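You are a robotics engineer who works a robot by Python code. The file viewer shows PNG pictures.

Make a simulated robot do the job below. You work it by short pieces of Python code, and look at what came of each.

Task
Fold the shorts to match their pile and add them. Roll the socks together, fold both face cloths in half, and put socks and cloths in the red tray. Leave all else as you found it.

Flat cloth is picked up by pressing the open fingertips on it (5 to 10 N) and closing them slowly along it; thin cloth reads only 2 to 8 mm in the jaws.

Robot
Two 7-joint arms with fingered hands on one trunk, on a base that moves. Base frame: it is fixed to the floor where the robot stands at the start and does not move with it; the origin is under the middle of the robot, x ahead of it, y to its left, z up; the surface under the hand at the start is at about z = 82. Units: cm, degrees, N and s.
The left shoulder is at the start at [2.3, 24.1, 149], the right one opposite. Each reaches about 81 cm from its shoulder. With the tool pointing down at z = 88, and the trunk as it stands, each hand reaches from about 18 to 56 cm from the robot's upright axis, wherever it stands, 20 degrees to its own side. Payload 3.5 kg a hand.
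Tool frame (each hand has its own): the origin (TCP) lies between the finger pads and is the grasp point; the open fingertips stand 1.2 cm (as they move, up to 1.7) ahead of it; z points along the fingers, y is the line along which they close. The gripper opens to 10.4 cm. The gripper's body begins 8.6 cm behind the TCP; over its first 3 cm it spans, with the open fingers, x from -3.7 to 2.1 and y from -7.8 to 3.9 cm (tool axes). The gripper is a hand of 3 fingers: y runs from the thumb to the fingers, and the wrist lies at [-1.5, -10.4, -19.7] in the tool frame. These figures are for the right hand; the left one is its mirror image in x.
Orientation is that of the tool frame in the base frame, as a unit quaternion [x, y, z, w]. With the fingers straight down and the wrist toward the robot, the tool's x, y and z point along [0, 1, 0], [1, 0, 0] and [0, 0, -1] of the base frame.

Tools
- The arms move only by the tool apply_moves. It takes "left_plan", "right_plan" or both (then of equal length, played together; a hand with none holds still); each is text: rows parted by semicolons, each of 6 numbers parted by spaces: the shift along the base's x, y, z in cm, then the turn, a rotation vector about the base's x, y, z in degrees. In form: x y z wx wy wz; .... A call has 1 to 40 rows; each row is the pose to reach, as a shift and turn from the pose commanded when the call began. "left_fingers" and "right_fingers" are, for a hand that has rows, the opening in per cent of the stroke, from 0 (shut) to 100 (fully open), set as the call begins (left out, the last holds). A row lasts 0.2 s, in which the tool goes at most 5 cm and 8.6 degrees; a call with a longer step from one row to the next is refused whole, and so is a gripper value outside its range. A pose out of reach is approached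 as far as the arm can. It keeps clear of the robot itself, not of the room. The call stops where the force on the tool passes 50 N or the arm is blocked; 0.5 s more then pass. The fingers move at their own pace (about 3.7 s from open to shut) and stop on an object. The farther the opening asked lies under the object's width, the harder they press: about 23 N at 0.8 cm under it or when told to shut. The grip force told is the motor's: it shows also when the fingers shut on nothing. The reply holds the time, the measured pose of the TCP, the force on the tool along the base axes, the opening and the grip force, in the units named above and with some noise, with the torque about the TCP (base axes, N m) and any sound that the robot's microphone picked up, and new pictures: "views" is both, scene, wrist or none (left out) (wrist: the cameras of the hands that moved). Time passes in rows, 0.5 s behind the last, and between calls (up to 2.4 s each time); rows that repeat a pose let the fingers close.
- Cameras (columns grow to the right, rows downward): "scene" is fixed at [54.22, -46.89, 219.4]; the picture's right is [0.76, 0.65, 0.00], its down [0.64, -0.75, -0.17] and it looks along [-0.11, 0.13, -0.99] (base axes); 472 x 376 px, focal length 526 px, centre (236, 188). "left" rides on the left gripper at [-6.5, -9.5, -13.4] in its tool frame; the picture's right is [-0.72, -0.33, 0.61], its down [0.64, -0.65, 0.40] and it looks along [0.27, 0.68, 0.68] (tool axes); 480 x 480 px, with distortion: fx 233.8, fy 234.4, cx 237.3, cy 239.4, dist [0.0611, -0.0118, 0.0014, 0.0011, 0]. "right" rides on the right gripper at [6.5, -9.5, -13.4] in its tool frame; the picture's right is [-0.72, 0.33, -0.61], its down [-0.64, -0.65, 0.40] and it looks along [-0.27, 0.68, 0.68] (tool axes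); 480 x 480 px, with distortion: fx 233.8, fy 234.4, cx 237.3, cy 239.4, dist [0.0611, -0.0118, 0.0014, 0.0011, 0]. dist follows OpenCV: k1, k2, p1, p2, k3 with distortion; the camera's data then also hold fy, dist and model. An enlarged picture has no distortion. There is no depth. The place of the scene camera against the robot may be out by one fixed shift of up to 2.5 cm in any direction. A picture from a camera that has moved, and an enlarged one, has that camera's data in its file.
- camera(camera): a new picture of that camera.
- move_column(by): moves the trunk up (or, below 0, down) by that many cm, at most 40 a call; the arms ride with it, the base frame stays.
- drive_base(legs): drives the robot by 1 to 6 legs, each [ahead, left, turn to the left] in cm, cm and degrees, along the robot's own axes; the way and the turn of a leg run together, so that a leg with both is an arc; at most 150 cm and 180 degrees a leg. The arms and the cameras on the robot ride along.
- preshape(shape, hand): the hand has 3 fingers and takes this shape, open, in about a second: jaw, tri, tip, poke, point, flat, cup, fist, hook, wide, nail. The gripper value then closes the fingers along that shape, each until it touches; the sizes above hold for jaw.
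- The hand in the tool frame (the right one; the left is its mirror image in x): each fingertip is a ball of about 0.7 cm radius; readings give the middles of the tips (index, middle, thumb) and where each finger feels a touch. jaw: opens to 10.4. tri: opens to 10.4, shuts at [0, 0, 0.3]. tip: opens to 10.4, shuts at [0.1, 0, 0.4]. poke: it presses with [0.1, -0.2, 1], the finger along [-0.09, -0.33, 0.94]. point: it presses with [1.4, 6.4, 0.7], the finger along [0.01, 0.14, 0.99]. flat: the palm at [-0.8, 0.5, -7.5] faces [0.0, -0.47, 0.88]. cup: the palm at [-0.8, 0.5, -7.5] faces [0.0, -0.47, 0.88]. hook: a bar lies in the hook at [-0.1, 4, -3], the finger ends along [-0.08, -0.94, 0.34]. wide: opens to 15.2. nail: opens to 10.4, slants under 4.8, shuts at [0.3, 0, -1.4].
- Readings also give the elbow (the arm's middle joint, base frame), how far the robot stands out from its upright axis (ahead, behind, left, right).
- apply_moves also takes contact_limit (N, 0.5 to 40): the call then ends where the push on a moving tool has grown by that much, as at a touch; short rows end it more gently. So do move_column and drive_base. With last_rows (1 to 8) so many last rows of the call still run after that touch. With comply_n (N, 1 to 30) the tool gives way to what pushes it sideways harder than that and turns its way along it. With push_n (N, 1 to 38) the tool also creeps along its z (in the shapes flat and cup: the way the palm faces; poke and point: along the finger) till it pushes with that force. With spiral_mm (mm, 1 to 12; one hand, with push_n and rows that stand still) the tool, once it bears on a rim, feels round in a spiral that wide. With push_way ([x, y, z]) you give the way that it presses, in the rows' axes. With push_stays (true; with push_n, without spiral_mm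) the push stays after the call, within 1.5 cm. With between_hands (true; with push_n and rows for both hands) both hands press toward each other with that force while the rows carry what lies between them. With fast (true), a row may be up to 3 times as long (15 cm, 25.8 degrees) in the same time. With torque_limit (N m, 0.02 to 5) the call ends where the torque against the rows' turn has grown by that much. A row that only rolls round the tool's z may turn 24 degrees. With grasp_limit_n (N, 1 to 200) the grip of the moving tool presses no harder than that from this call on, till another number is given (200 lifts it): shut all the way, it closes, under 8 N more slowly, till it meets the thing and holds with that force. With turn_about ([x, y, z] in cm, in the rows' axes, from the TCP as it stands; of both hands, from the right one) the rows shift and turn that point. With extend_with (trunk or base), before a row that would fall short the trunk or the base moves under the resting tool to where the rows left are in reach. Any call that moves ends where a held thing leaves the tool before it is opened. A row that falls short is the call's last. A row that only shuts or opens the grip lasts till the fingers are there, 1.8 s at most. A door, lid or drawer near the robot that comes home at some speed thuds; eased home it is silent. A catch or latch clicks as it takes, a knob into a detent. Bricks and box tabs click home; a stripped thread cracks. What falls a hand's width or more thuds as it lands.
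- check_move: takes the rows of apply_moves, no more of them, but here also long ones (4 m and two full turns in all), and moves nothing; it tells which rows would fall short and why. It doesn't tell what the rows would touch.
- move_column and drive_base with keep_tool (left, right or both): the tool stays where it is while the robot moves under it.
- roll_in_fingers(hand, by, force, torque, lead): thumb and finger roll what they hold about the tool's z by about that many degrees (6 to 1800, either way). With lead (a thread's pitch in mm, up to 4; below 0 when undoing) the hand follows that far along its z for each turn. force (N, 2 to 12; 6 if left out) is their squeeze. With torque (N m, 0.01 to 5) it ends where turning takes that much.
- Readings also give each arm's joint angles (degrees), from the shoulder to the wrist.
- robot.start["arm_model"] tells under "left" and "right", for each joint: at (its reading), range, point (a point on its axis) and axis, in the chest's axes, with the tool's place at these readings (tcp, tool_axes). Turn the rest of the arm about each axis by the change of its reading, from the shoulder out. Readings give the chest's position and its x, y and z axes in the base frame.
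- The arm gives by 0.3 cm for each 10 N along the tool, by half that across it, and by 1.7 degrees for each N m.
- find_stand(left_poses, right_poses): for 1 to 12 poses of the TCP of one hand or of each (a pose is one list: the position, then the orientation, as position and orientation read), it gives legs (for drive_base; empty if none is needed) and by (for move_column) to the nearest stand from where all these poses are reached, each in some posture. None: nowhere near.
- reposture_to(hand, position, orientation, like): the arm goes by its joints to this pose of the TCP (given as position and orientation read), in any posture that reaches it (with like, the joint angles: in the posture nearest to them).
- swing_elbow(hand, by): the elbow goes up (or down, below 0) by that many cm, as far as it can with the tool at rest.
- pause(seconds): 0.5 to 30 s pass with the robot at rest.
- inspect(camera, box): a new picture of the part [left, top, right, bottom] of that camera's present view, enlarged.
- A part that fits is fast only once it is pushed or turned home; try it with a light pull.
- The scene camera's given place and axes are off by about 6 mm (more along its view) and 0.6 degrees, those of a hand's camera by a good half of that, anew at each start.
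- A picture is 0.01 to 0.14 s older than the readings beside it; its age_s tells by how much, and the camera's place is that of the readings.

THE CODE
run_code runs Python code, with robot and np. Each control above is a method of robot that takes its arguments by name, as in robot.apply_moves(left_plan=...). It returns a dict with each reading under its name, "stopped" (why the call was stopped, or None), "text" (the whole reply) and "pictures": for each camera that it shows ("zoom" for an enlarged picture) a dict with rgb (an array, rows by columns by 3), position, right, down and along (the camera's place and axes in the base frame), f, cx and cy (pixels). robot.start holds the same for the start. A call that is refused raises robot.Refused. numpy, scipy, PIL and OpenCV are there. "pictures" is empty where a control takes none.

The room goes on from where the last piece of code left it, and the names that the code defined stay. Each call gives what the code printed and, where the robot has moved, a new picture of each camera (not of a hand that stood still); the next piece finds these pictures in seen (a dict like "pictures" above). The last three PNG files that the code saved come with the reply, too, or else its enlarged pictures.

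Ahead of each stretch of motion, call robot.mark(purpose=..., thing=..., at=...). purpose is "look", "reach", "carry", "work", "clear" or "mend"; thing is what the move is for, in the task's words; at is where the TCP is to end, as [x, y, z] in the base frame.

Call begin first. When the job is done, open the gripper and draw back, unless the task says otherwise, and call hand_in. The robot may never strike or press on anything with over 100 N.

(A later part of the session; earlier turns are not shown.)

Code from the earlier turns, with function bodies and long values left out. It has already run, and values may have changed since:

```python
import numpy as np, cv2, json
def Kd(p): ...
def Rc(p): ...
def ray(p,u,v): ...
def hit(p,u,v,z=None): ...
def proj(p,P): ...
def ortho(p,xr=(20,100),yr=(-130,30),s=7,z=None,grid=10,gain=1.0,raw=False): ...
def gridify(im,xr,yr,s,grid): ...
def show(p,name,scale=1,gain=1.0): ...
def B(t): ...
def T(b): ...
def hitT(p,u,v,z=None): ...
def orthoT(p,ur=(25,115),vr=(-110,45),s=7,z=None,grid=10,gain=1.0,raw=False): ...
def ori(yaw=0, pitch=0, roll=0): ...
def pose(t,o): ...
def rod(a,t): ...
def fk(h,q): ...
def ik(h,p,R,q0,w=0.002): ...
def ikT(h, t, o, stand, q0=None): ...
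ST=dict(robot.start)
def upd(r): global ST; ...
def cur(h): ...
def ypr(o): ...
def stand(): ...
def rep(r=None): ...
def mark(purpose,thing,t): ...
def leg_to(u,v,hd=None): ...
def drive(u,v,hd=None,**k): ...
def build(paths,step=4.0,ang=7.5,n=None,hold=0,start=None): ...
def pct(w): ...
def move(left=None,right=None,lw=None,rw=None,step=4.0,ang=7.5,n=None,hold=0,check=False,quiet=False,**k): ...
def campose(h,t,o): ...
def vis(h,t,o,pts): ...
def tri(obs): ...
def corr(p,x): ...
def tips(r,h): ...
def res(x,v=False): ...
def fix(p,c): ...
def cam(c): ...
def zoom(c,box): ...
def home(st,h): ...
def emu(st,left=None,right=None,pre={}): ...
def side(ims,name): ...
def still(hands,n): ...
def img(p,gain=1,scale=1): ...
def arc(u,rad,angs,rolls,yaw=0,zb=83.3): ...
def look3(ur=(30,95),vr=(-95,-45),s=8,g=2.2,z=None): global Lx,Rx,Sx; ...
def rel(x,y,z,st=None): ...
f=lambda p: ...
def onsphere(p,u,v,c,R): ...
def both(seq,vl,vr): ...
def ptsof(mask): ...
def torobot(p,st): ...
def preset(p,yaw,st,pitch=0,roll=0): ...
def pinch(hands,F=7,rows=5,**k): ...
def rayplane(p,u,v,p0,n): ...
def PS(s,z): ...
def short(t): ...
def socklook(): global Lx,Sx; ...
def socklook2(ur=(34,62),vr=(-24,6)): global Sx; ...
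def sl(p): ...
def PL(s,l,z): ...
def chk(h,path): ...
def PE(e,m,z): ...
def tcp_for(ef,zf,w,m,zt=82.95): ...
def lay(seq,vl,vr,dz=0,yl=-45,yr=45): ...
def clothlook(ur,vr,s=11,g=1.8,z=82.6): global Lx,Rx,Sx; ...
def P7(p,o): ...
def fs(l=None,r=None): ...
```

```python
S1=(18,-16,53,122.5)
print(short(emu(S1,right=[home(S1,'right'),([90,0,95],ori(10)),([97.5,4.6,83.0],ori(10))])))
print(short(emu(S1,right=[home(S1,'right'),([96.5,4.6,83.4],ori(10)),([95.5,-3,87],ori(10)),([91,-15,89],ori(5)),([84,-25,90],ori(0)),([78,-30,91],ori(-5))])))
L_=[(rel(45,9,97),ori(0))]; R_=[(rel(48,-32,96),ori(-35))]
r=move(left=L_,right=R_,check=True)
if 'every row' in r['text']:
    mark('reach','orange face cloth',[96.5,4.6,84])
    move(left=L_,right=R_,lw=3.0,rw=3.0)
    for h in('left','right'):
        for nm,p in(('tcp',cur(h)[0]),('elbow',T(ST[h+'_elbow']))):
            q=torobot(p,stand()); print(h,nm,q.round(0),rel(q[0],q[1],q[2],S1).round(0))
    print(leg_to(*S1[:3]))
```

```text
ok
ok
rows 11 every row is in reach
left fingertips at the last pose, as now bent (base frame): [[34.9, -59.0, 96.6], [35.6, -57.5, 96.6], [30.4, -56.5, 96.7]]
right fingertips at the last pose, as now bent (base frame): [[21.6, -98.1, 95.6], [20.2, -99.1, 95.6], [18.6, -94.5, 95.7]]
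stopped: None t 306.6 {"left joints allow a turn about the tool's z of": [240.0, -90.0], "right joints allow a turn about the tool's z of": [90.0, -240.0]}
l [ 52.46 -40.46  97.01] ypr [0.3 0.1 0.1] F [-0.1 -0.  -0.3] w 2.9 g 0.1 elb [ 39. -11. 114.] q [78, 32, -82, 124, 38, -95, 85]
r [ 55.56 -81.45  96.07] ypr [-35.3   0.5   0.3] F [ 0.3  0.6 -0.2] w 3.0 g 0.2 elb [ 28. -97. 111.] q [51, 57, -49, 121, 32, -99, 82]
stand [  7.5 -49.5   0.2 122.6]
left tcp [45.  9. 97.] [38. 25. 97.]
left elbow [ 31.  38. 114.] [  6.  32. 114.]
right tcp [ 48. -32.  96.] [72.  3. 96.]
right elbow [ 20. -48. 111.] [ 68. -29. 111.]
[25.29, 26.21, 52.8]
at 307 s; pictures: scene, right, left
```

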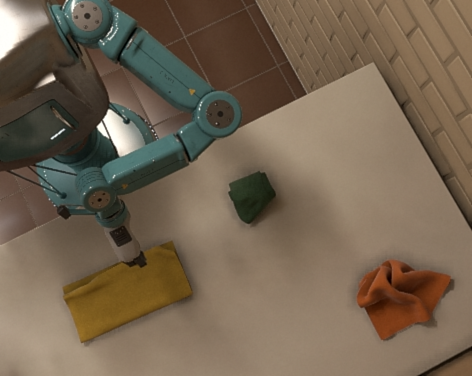

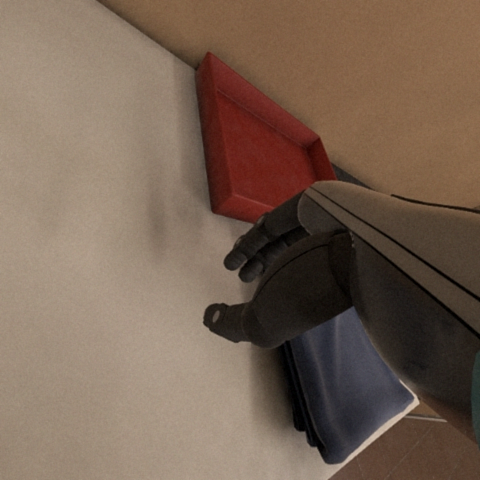

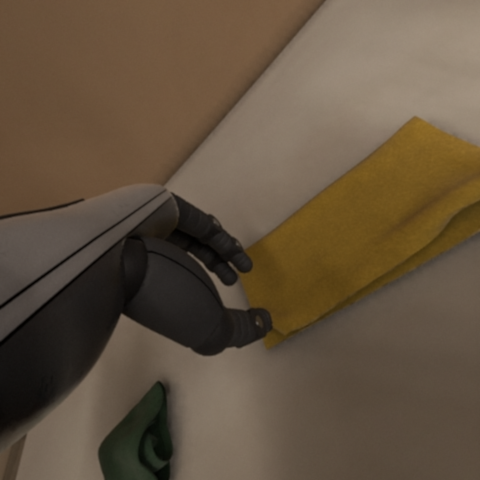

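```python
for st in [(18,-19,58,122.5),(19,-20,56,122.5),(18,-20,60,122.5),(18,-19,55,122.5)]:
    print(st,[short(emu(st,right=[home(st,'right'),([90,0,95],ori(10)),([u,4.6,83.0],ori(10))])) for u in (96.5,98,99.5)],
      short(emu(st,right=[home(st,'right'),([96.5,4.6,83.4],ori(10)),([95.5,-3,87],ori(10)),([91,-15,89],ori(5)),([84,-25,90],ori(0)),([78,-30,91],ori(-5))])),
      rel(31,38,114,st).round(0),rel(45,9,97,st).round(0))
```

```text
(18, -19, 58, 122.5) ['ok', 'ok', 'r3:the arm i:1.0/0.0'] ok [  2.  27. 114.] [34. 24. 97.]
(19, -20, 56, 122.5) ['ok', 'ok', 'r3:the arm i:1.4/0.0'] ok [  5.  27. 114.] [37. 22. 97.]
(18, -20, 60, 122.5) ['ok', 'ok', 'r3:the arm i:0.9/0.0'] ok [  1.  26. 114.] [33. 23. 97.]
(18, -19, 55, 122.5) ['ok', 'r3:the arm i:0.8/0.0', 'r3:the arm i:2.1/0.0'] ok [  5.  28. 114.] [36. 23. 97.]
at 307 s; pictures: scene
```

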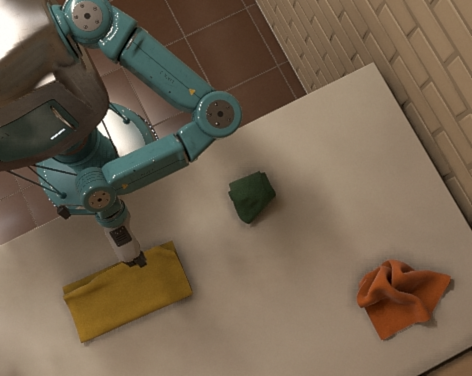

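```python
mark('reach','orange face cloth',[96.5,4.6,84])
drive(18,-19,58)
Rx=cam('right'); So=zoom('scene',[345,245,465,350])
side([img(Rx,2,1.5),orthoT(Rx,ur=(74,106),vr=(-3,31),s=22,gain=2,grid=2,z=82.6)],'a.png')
```

```text
leg [25.08, 22.52, 57.8]
stopped: None t 309.8 {}
l [35.1  24.38 97.  ] ypr [57.4  0.1  0.1] F [0.1 0.1 0.2] w 2.9 g 0.0 elb [  3.  29. 114.] q [78, 32, -82, 124, 38, -95, 85]
r [71.22  4.91 96.05] ypr [22.4  0.5  0.2] F [ 0.6  0.5 -0.1] w 3.0 g 0.1 elb [ 70. -27. 111.] q [51, 57, -49, 121, 32, -99, 82]
stand [ 18.2 -18.6  57.6 122.6]
at 310 s; pictures: scene, right, left, a.png
```

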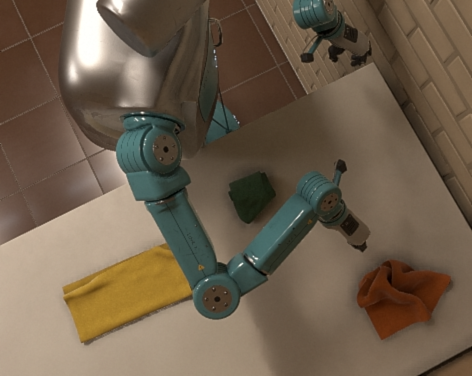

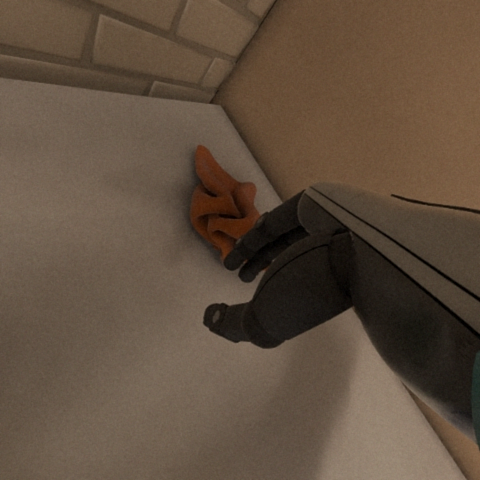

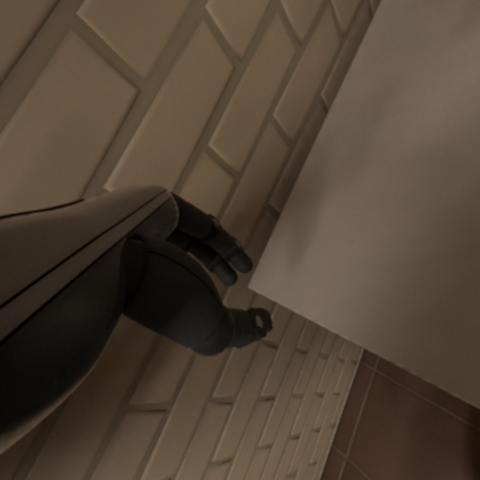

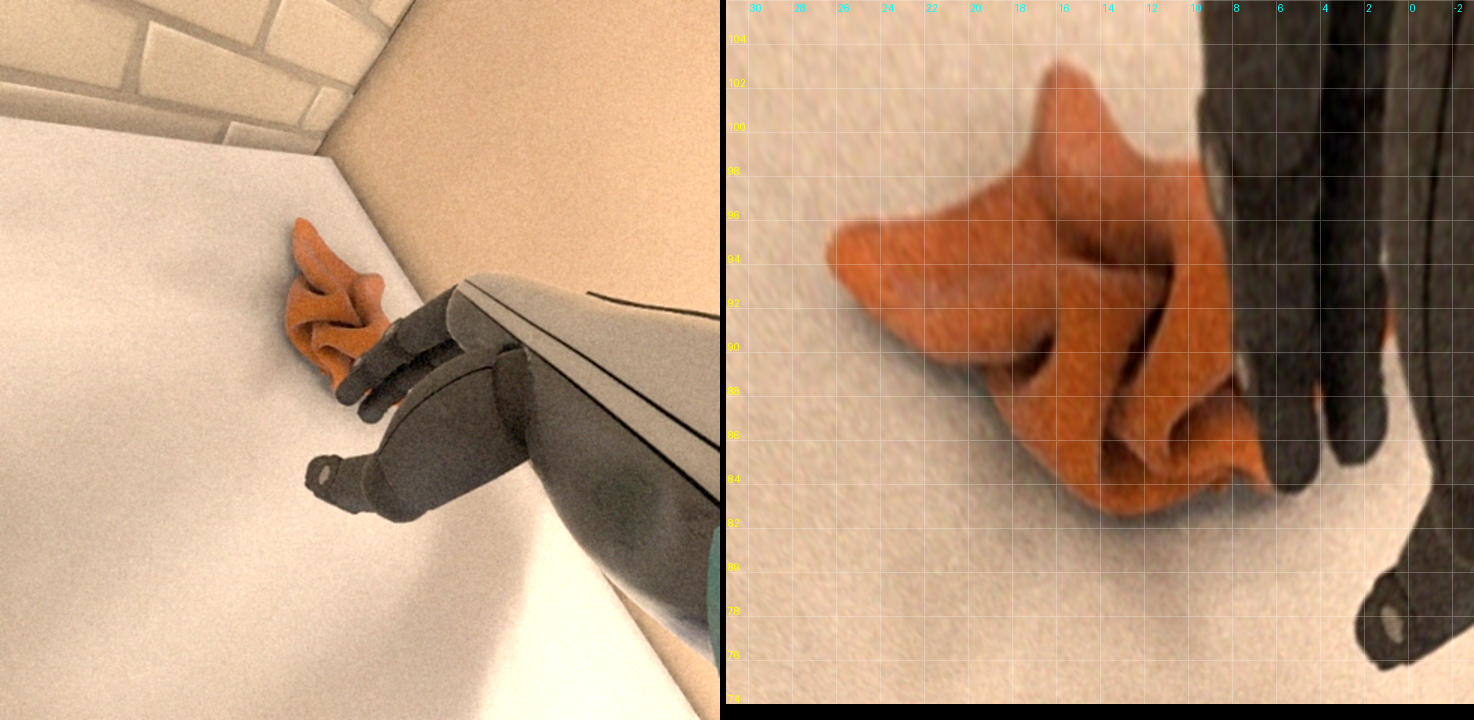

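```python
mark('reach','orange face cloth',[96,4.9,84.3])
R_=[([88,4.9,93.5],ori(14)),([94.8,4.9,89.5],ori(10)),([95.9,4.9,85.6],ori(10))]
r=move(right=R_,check=True)
if 'every row' in r['text']:
    move(right=R_)
    Rx=cam('right'); So=zoom('scene',[345,245,465,350])
    side([img(Rx,2,1.5),orthoT(Rx,ur=(86,106),vr=(-5,15),s=30,gain=2,grid=2,z=82.6)],'a.png')
```

```text
rows 8 every row is in reach
right fingertips at the last pose, as now bent (base frame): [[92.6, -32.4, 85.2], [92.3, -34.1, 85.2], [88.1, -32.0, 85.3]]
stopped: None t 311.9 {"right joints allow a turn about the tool's z of": [30.0, -50.0]}
l [35.1  24.38 97.02] ypr [57.4  0.1  0.1] F [ 0.2 -0.   0. ] w 2.9 g 0.1 elb [  3.  29. 114.] q [78, 32, -82, 124, 38, -95, 85]
r [95.9   4.92 85.59] ypr [10.  -0.1  0.2] F [ 0.3  0.  -0.8] w 3.0 g 0.0 elb [ 68. -20. 110.] q [59, 43, -46, 50, 30, -60, 55]
stand [ 18.2 -18.6  57.6 122.6]
at 312 s; pictures: scene, right, a.png
```

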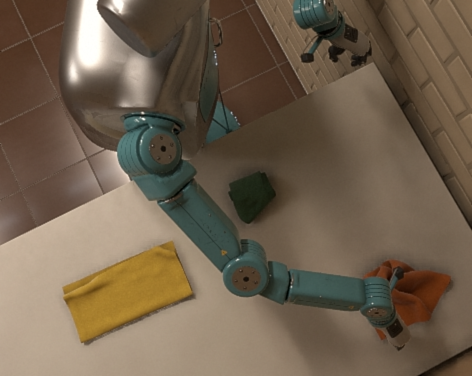

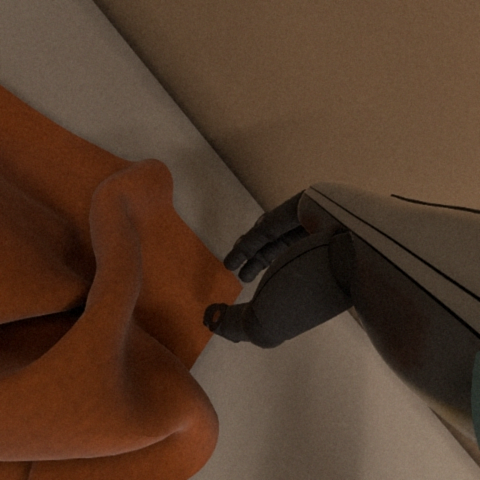

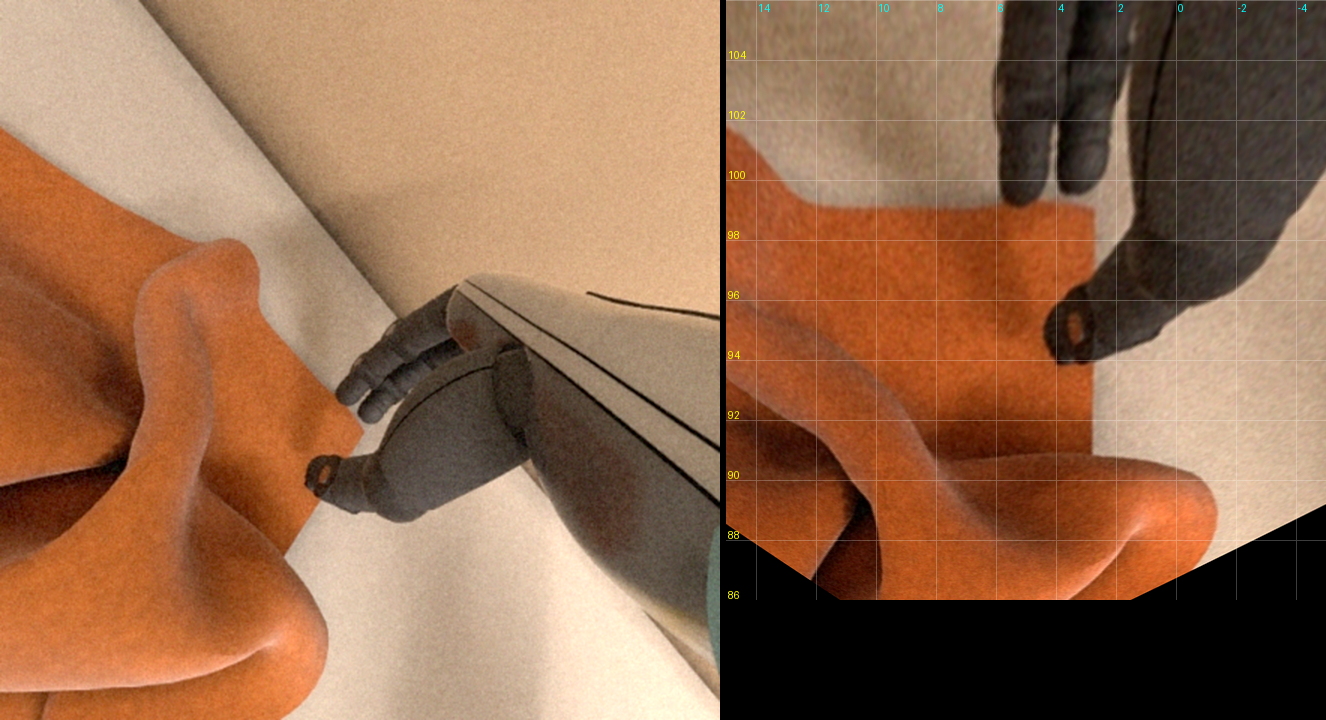

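```python
move(right=[([96.0,4.9,84.2],ori(10))],quiet=True)
pinch(['right'],F=7,rows=5)
Rx=zoom('right',[150,190,330,370]); side([img(Rx,2.2,1.3)],'a.png')
```

```text
stopped: None t 313.8 {'left_mean force': [0.09, -0.13, -0.01], 'right_mean force': [0.14, -0.53, 2.16], "right joints allow a turn about the tool's z of": [20.0, -40.0]}
l [35.04 24.37 97.03] ypr [57.4  0.1  0.1] F [-0.1 -0.1 -0.2] w 2.9 g 0.1 elb [  3.  29. 114.] q [78, 32, -82, 124, 38, -95, 85]
r [96.03  4.92 83.38] ypr [9.9 0.2 0. ] F [-0.1 -1.1  6.7] w 3.0 g 0.0 elb [ 68. -19. 109.] q [58, 40, -46, 44, 29, -56, 55]
stand [ 18.2 -18.6  57.6 122.6]
stopped: None t 315.8 {'left_mean force': [0.08, -0.11, -0.02], 'right_mean force': [0.17, -0.1, 6.44], "right joints allow a turn about the tool's z of": [20.0, -40.0]}
l [35.04 24.37 97.03] ypr [57.4  0.1  0.1] F [ 0.2 -0.   0. ] w 2.9 g 0.1 elb [  3.  29. 114.] q [78, 32, -82, 124, 38, -95, 85]
r [96.    4.98 83.41] ypr [10.   0.2  0. ] F [0.5 0.8 6.6] w 0.0 g 23.1 elb [ 68. -19. 109.] q [58, 40, -46, 45, 29, -56, 55]
stand [ 18.2 -18.6  57.6 122.6]
[[[0.59, 0.41, 0.46], [-1.17, 0.58, 0.31], [-0.05, -1.12, 0.45]]]
at 316 s; pictures: scene, right, a.png
```

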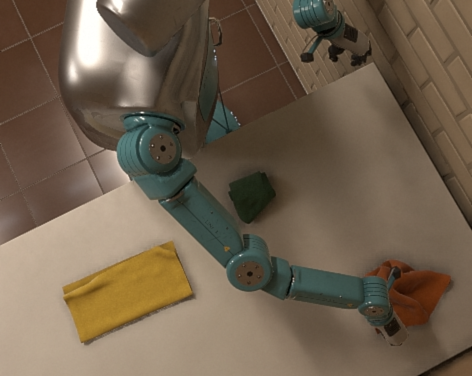

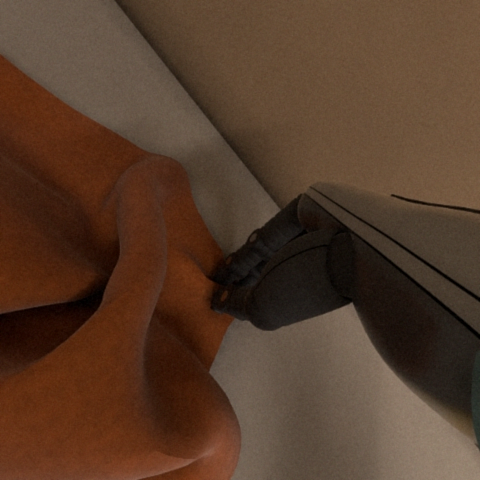

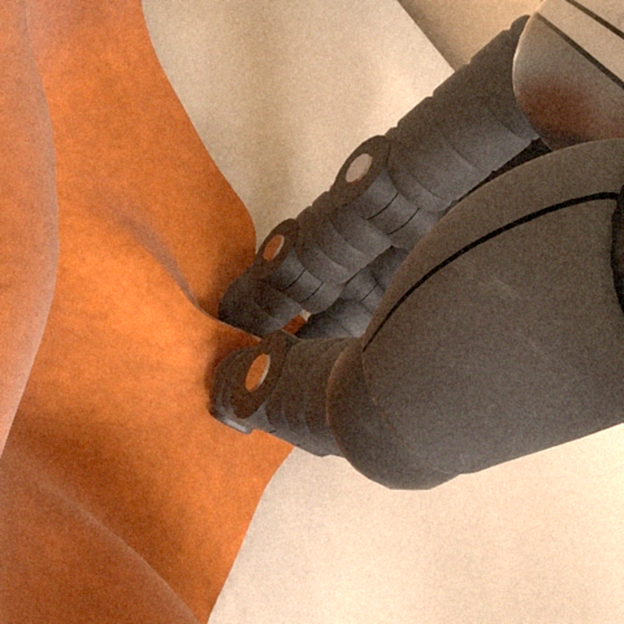

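```python
mark('work','orange face cloth',[84,-25,90])
R_=[([95.8,3.5,85.8],ori(10)),([94.5,-5,87.5],ori(8)),([90.5,-16,89],ori(4)),([84,-25,90],ori(0))]
r=move(right=R_,check=True)
if 'every row' in r['text']:
    move(right=R_,step=3.0)
    Rx=cam('right'); Sx=zoom('scene',[200,200,460,376])
    side([orthoT(Sx,ur=(60,110),vr=(-35,30),s=12,gain=1.7,grid=5,z=83),img(Rx,2,1.3)],'a.png')
```

```text
rows 9 every row is in reach
right fingertips at the last pose, as now bent (base frame): [[68.4, -55.1, 89.1], [67.9, -56.9, 89.3], [66.8, -55.2, 89.2]]
stopped: None t 318.7 {"right joints allow a turn about the tool's z of": [110.0, -360.0]}
l [35.1  24.39 97.01] ypr [57.4  0.1  0.1] F [-0.2  0.   0.1] w 2.9 g 0.1 elb [  3.  29. 114.] q [78, 32, -82, 124, 39, -95, 85]
r [ 83.99 -25.15  89.6 ] ypr [-0.1  0.1 -0.3] F [ 0.7  0.3 -0.6] w 0.0 g 23.1 elb [ 66. -42. 131.] q [20, 112, -62, 119, 30, -44, 118]
stand [ 18.2 -18.6  57.6 122.3]
at 319 s; pictures: scene, right, a.png
```

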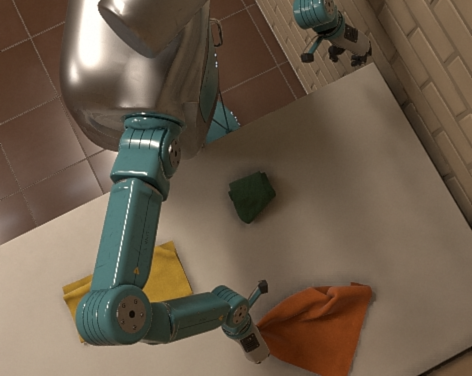

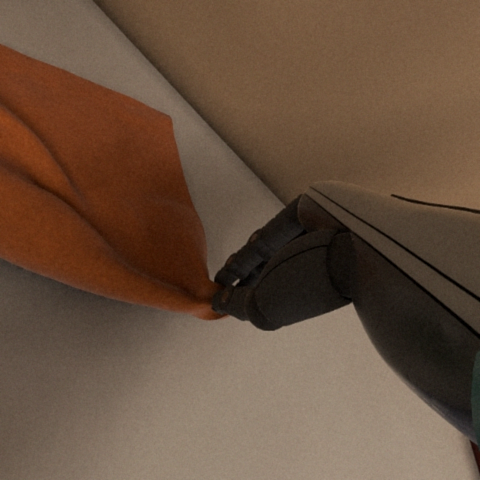

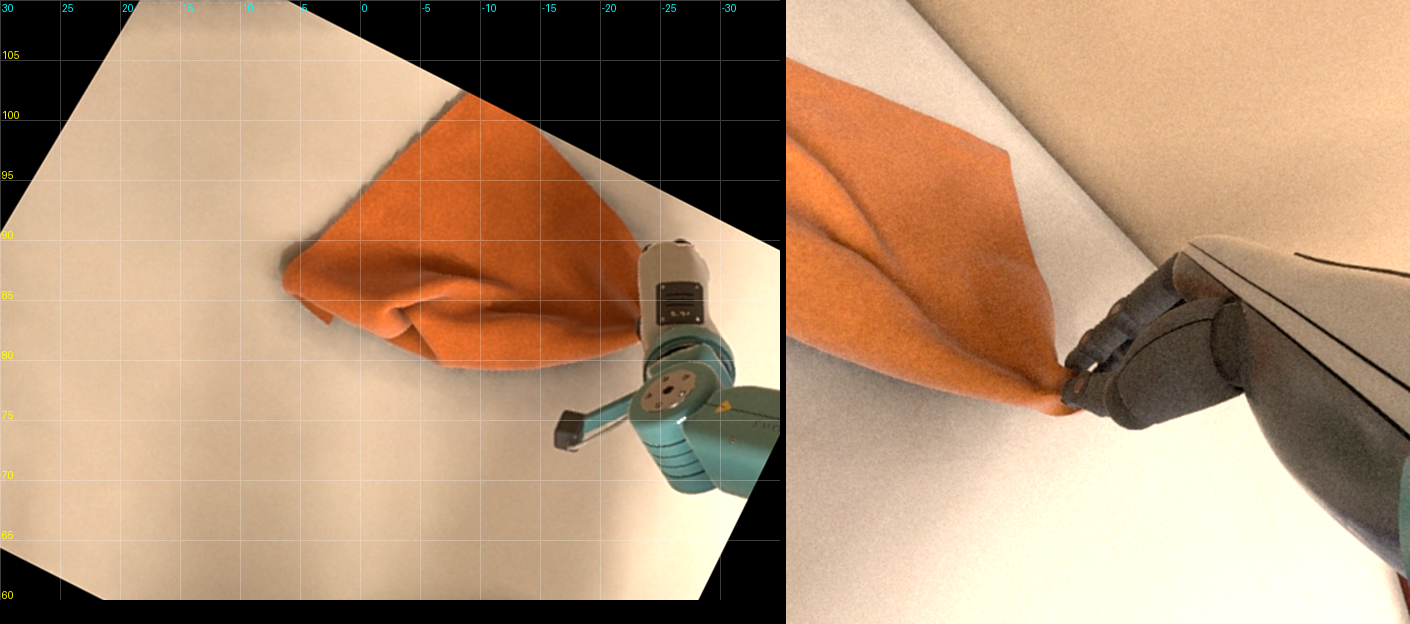

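```python
Rx=cam('right')
print('O2',hitT(Rx,171,118,82.6))
for end in ([74,-34,93],[70,-37,94],[67,-37,94]):
    for yw in (0,-15,-30):
        print(end,yw,chk('right',[(np.array(cur('right')[0])*.5+np.array(end)*.5,ori(yw/2)),(end,ori(yw))]))
side([orthoT(Rx,ur=(70,112),vr=(-35,15),s=14,gain=2,grid=5,z=82.6)],'a.png')
```

```text
O2 [103.49618378 -10.70422748  82.6       ]
[74, -34, 93] 0 ok
[74, -34, 93] -15 ok
[74, -34, 93] -30 ok
[70, -37, 94] 0 ok
[70, -37, 94] -15 r2:joint 4 a:2.9/2.0
[70, -37, 94] -30 r2:joint 4 a:3.4/5.0
[67, -37, 94] 0 r2:joint 4 a:5.4/0.0
[67, -37, 94] -15 r2:joint 4 a:6.7/5.0
[67, -37, 94] -30 r2:joint 4 a:7.1/10.0
at 319 s; pictures: scene, a.png
```

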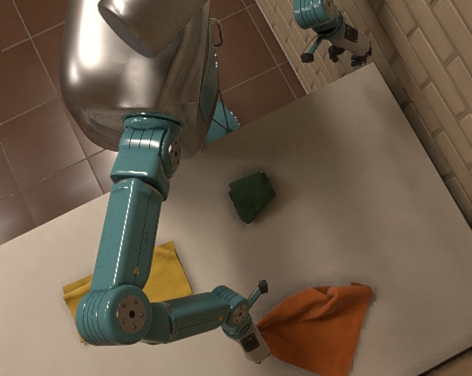

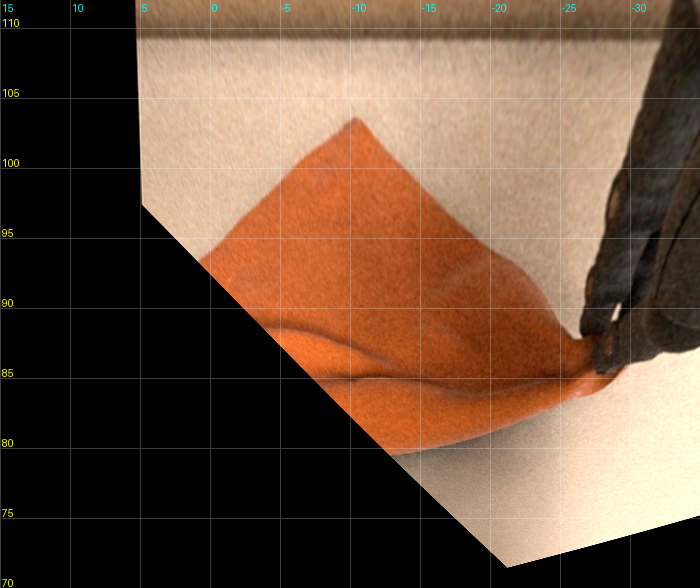

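```python
mark('work','orange face cloth',[73,-34.5,93])
R_=[([78.5,-30,91.5],ori(-6)),([73,-34.5,93],ori(-12))]
r=move(right=R_,check=True)
if 'every row' in r['text']:
    move(right=R_,step=3.0)
    mark('reach','orange face cloth',[80,-24,84])
    drive(19,-19.5,-4,keep_tool='right')
    Rx=cam('right');Lx=cam('left'); Sx=zoom('scene',[160,200,420,376])
    side([orthoT(p,ur=(50,105),vr=(-45,15),s=10,gain=1.8,grid=5,z=82.6) for p in (Sx,Lx,Rx)],'a.png')
```

```text
rows 4 every row is in reach
right fingertips at the last pose, as now bent (base frame): [[54.7, -59.7, 92.6], [53.9, -61.3, 92.7], [53.1, -59.4, 92.7]]
stopped: None t 320.4 {"right joints allow a turn about the tool's z of": [80.0, -360.0]}
l [35.13 24.4  97.  ] ypr [57.4  0.1  0.1] F [-0.1  0.2 -0.2] w 2.9 g 0.0 elb [  3.  29. 114.] q [78, 32, -82, 124, 38, -95, 85]
r [ 73.04 -34.43  92.95] ypr [-11.8  -0.1   0.2] F [ 1.2  0.4 -0.8] w 0.0 g 23.2 elb [ 59. -45. 138.] q [30, 130, -89, 142, 12, -48, 142]
stand [ 18.2 -18.6  57.6 122.6]
leg [0.31, -1.2, -61.6]
stopped: None t 329.7 {}
l [ 64.81 -15.18  97.01] ypr [-5.7  0.1  0.1] F [-0.2  0.1 -0.2] w 2.9 g 0.0 elb [ 54.  15. 114.] q [78, 32, -82, 124, 38, -95, 85]
r [ 72.61 -35.92  92.96] ypr [-13.7  -0.2   0.1] F [-0.1 -0.4 -0.9] w 0.0 g 23.4 elb [ 45. -55. 105.] q [57, 23, -56, 100, 21, -93, 62]
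stand [ 18.8 -19.6  -5.6 122.6]
at 330 s; pictures: scene, right, left, a.png
```

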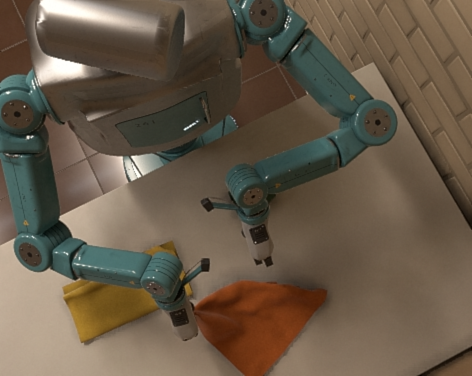

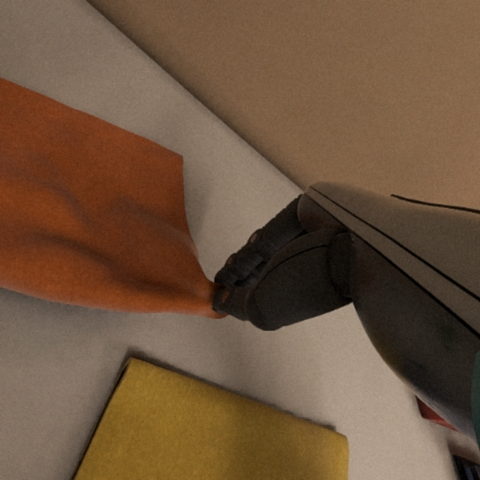

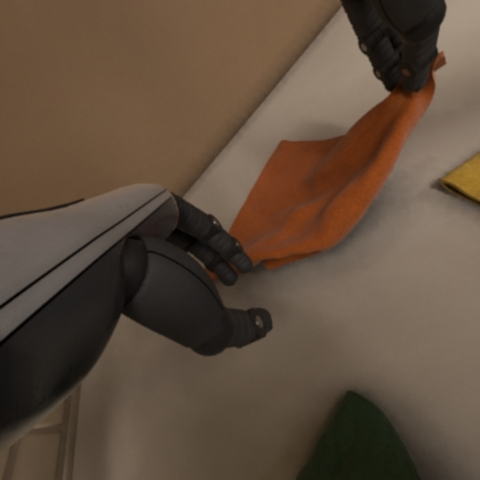

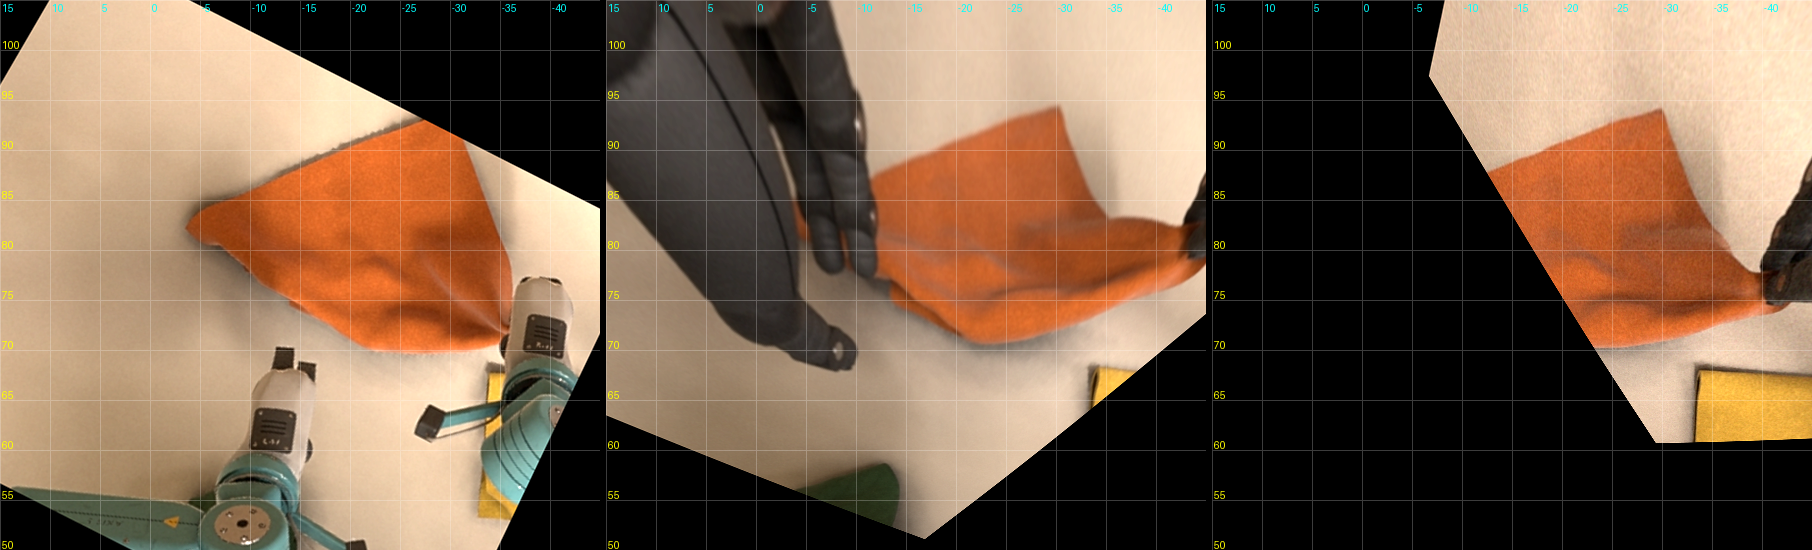

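```python
a=zoom('left',[220,130,380,290]); b=zoom('scene',[180,260,340,376]); c=zoom('left',[235,220,315,300])
side([img(a,2.2,1.4),img(c,2.2,1.4),img(b,1.8,1.5)],'a.png')
```

```text
at 330 s; pictures: none, as the robot has not moved
```

```python
print(a['rgb'].shape,b['rgb'].shape,c['rgb'].shape)
side([img(a,2.2,1.3),img(c,2.2,1.3)],'z1.png'); side([img(b,1.8,2)],'z2.png')
import os; print([(f,os.path.getsize(f)) for f in os.listdir('.') if f.endswith('png')])
```

```text
(480, 480, 3) (376, 472, 3) (480, 480, 3)
[('o3.png', 575779), ('s_left.png', 505008), ('a.png', 1310171), ('c.png', 428252), ('z1.png', 778868), ('s_scene.png', 570009), ('o1.png', 816987), ('o2.png', 365119), ('z2.png', 651887), ('s_right.png', 931580), ('b.png', 673197)]
at 330 s; pictures: z1.png, z2.png
```

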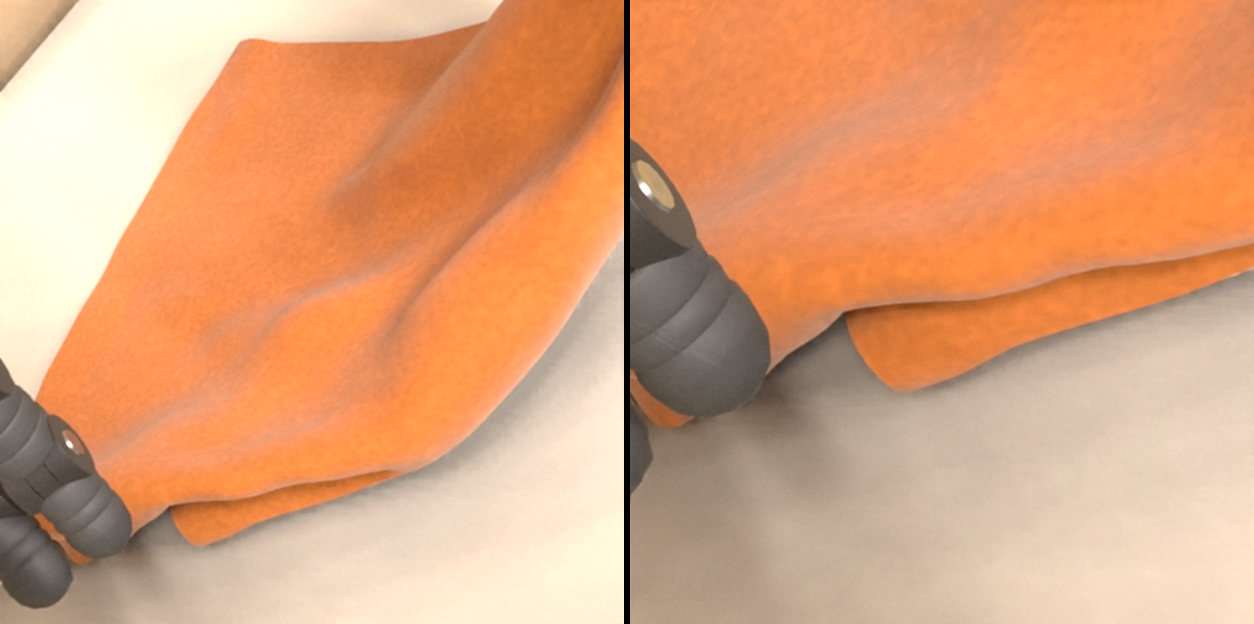

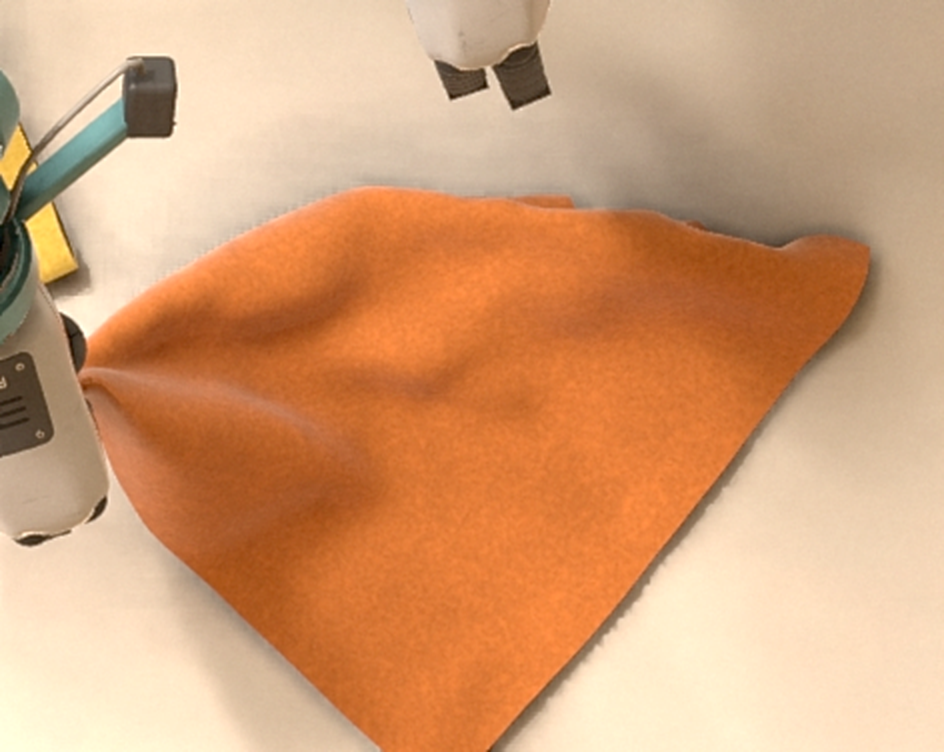

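```python
Rx=cam('right');Lx=cam('left')
print('O2',hitT(Rx,182,156,82.6),hitT(Lx,281,140,82.6),tri([(Rx,182,156),(Lx,281,140)]))
pr,orr=cur('right')
for st in [(19,-29,-20,122.6),(20,-29,-20,122.6),(19,-30,-24,122.6),(19,-28,-24,122.6),(19,-32,-20,122.6),(19,-27,-27,122.6)]:
    print(st,[short(emu(st,left=[([80,-14,95],ori(yw)),([u,-28.5,83.0],ori(yw))])) for u,yw in ((91.3,-30),(92.5,-30),(91.3,-45),(92.5,-45))],short(emu(st,right=[(pr,orr)])),short(emu(st,right=[(pr+[1.5,1,0],orr)])))
```

```text
O2 [ 94.0561739  -29.96626392  82.6       ] [ 94.37637139 -30.31802482  82.6       ] (array([ 92.3 , -29.81,  84.05]), [0.01, 0.01])
(19, -29, -20, 122.6) ['ok', 'ok', 'ok', 'ok'] r1:the arm w:5.4/4.0 r1:the arm w:6.7/4.0
(20, -29, -20, 122.6) ['ok', 'ok', 'ok', 'ok'] r1:the arm w:5.2/3.0 r1:the arm w:6.6/4.0
(19, -30, -24, 122.6) ['ok', 'ok', 'ok', 'ok'] r1:the arm w:10.1/7.0 r1:the arm w:11.5/7.0
(19, -28, -24, 122.6) ['ok', 'ok', 'ok', 'ok'] r1:the arm w:8.0/6.0 r1:the arm w:9.3/6.0
(19, -32, -20, 122.6) ['ok', 'ok', 'ok', 'ok'] r1:the arm w:8.6/4.0 r1:the arm w:9.9/5.0
(19, -27, -27, 122.6) ['ok', 'ok', 'ok', 'ok'] r1:the arm w:9.6/7.0 r1:the arm w:11.2/8.0
at 330 s; pictures: scene
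```

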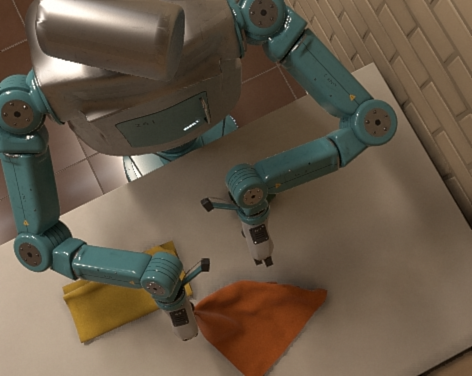

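```python
for st in [(19,-29,-20,122.6),(19,-27,-18,122.6),(19,-27,-20,122.6),(19,-25,-22,122.6),(20,-26,-17,122.6),(20,-23,-22,122.6)]:
    out=[]
    for u,yw in ((91.3,-35),(92.5,-35),(91.3,-50),(92.5,-50)):
        hr=(rel(50,-17,93,st),ori(st[2]-8))
        t=emu(st,left=[([80,-14,96],ori(yw)),([80,-14,96],ori(yw)),([89,-26,89],ori(yw)),([u,-28.5,83.0],ori(yw))],right=[hr,(pr,orr),(pr,orr),(pr,orr)])
        out.append(t[:4]+short(t))
    print(st,out)
```

```text
(19, -29, -20, 122.6) ['everok', 'everok', 'everok', 'leftr4:the arm i:0.3/0.0']
(19, -27, -18, 122.6) ['everok', 'everok', 'leftr4:the arm i:0.5/0.0', 'leftr4:the arm i:1.9/0.0']
(19, -27, -20, 122.6) ['everok', 'everok', 'everok', 'leftr4:the arm i:0.8/0.0']
(19, -25, -22, 122.6) ['everok', 'everok', 'everok', 'leftr4:the arm i:0.5/0.0']
(20, -26, -17, 122.6) ['everok', 'everok', 'everok', 'leftr4:the arm i:1.5/0.0']
(20, -23, -22, 122.6) ['everok', 'everok', 'everok', 'everok']
at 330 s; pictures: scene
```

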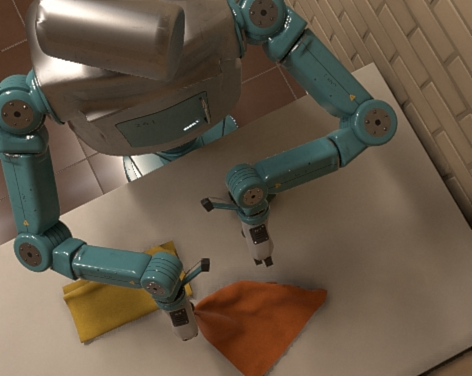

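```python
S2=(19.5,-23.5,-21.5,122.6)
mark('reach','orange face cloth',[91.3,-28.6,84.3])
p_,o_=preset([82,-17,96],-38,S2)
print(p_,ypr(o_))
r=move(left=[(p_,o_)],check=True)
if 'every row' in r['text']:
    move(left=[(p_,o_)])
    drive(*S2[:3],keep_tool='right')
    Rx=cam('right');Lx=cam('left'); Sx=zoom('scene',[160,200,420,376])
    side([orthoT(p,ur=(60,105),vr=(-45,5),s=12,gain=1.8,grid=5,z=82.6) for p in (Sx,Lx,Rx)],'o1.png')
```

```text
[77.15404018  3.73777312 96.        ] [-22.1  -0.    0. ]
rows 6 every row is in reach
left fingertips at the last pose, as now bent (base frame): [[73.8, -28.3, 95.6], [75.0, -27.1, 95.6], [71.0, -24.7, 95.7]]
stopped: None t 332.2 {"left joints allow a turn about the tool's z of": [100.0, -160.0]}
l [77.14  3.7  95.91] ypr [-22.3   0.    0.1] F [-0.5  0.2  0.1] w 2.9 g 0.1 elb [ 46.  27. 117.] q [78, 60, -78, 100, 63, -54, 29]
r [ 72.63 -35.89  92.96] ypr [-13.7  -0.3   0. ] F [ 0.8 -0.1 -0.8] w 0.0 g 23.3 elb [ 45. -55. 105.] q [57, 23, -56, 100, 21, -93, 62]
stand [ 18.8 -19.6  -5.6 122.6]
leg [1.57, -3.61, -15.9]
stopped: None t 335.4 {}
l [ 81.84 -16.74  95.93] ypr [-37.9  -0.1   0.1] F [0.1 0.  0. ] w 2.9 g 0.1 elb [ 59.  14. 117.] q [78, 60, -78, 100, 63, -54, 29]
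r [ 72.67 -35.72  92.98] ypr [-13.7  -0.4   0.2] F [ 1.1 -0.5 -0.2] w 0.0 g 23.2 elb [ 42. -53. 107.] q [63, -3, -64, 78, 19, -86, 57]
stand [ 19.4 -23.2 -21.4 122.6]
at 335 s; pictures: scene, left, o1.png
```

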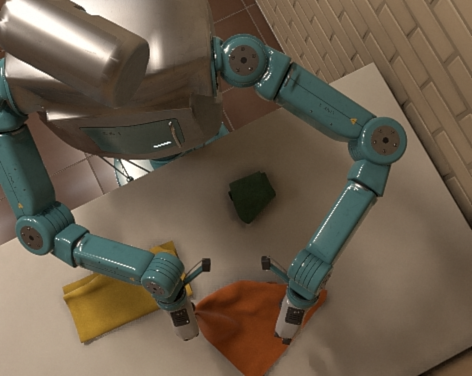

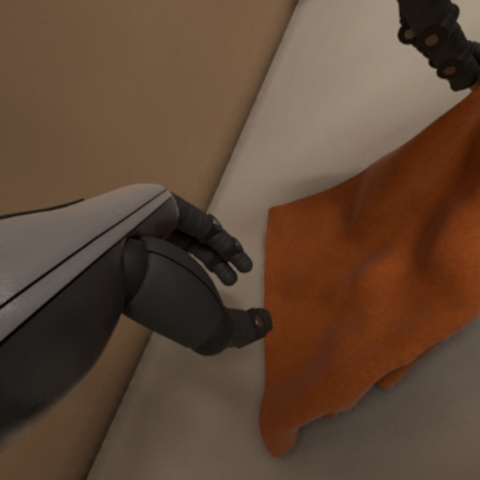

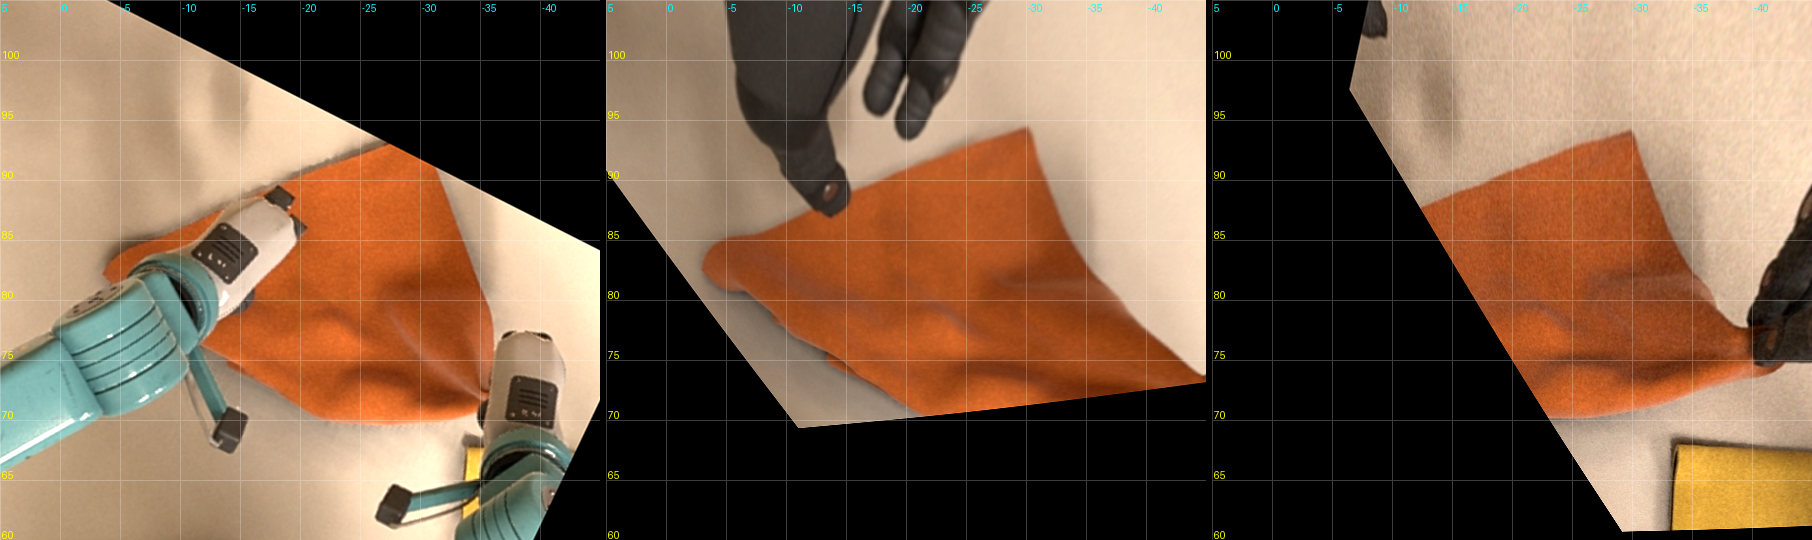

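```python
L_=[([88.5,-25.5,90],ori(-43)),([90.7,-28.0,86],ori(-45)),([90.75,-28.1,84.2],ori(-45))]
r=move(left=L_,check=True)
if 'every row' in r['text']:
    move(left=L_,step=3.5)
    pinch(['left'],F=7,rows=5)
    Lx=zoom('left',[150,190,330,370]); side([img(Lx,2.2,1.3)],'z1.png')
```

```text
rows 5 every row is in reach
left fingertips at the last pose, as now bent (base frame): [[73.2, -63.2, 83.8], [74.8, -62.5, 83.8], [72.1, -58.8, 83.9]]
stopped: None t 337.7 {"left joints allow a turn about the tool's z of": [0.0, 0.0]}
l [ 90.79 -28.1   84.25] ypr [-44.8   0.    0.1] F [-0.2  0.1 -0.2] w 2.9 g 0.1 elb [ 62.  -5. 111.] q [72, 22, -75, 41, 76, -40, -8]
r [ 72.66 -35.74  92.97] ypr [-13.8  -0.4   0.2] F [ 1.1 -0.8 -0.1] w 0.0 g 23.0 elb [ 42. -53. 107.] q [63, -3, -64, 78, 19, -86, 57]
stand [ 19.4 -23.2 -21.4 122.6]
stopped: None t 339.2 {'left_mean force': [-0.34, 0.4, 3.26], 'right_mean force': [0.83, -1.1, -0.26], "left joints allow a turn about the tool's z of": [0.0, 0.0]}
l [ 90.86 -28.17  83.46] ypr [-45.3   0.2   0.1] F [-0.8  0.9  6.6] w 3.0 g 0.0 elb [ 62.  -5. 111.] q [72, 20, -74, 38, 77, -39, -11]
r [ 72.61 -35.73  92.99] ypr [-13.8  -0.4   0.2] F [ 1.3 -0.6 -0.2] w 0.0 g 22.8 elb [ 42. -53. 107.] q [63, -3, -64, 78, 19, -86, 57]
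stand [ 19.4 -23.2 -21.4 122.6]
stopped: None t 341.6 {'left_mean force': [-0.6, -0.4, 6.81], 'right_mean force': [0.58, -0.97, -0.25], "left joints allow a turn about the tool's z of": [0.0, 0.0]}
l [ 90.91 -28.2   83.54] ypr [-45.2   0.2   0.1] F [-0.3 -0.5  6.8] w 0.0 g 22.8 elb [ 62.  -5. 111.] q [72, 20, -74, 38, 77, -39, -11]
r [ 72.62 -35.73  93.  ] ypr [-13.8  -0.4   0.2] F [ 1.1 -0.5 -0.1] w 0.0 g 23.2 elb [ 42. -53. 107.] q [63, -3, -64, 78, 19, -86, 57]
stand [ 19.4 -23.2 -21.4 122.6]
[[[-0.44, 0.47, 0.4], [1.02, 0.48, 0.43], [0.14, -0.97, 0.36]]]
at 342 s; pictures: scene, left, z1.png
```

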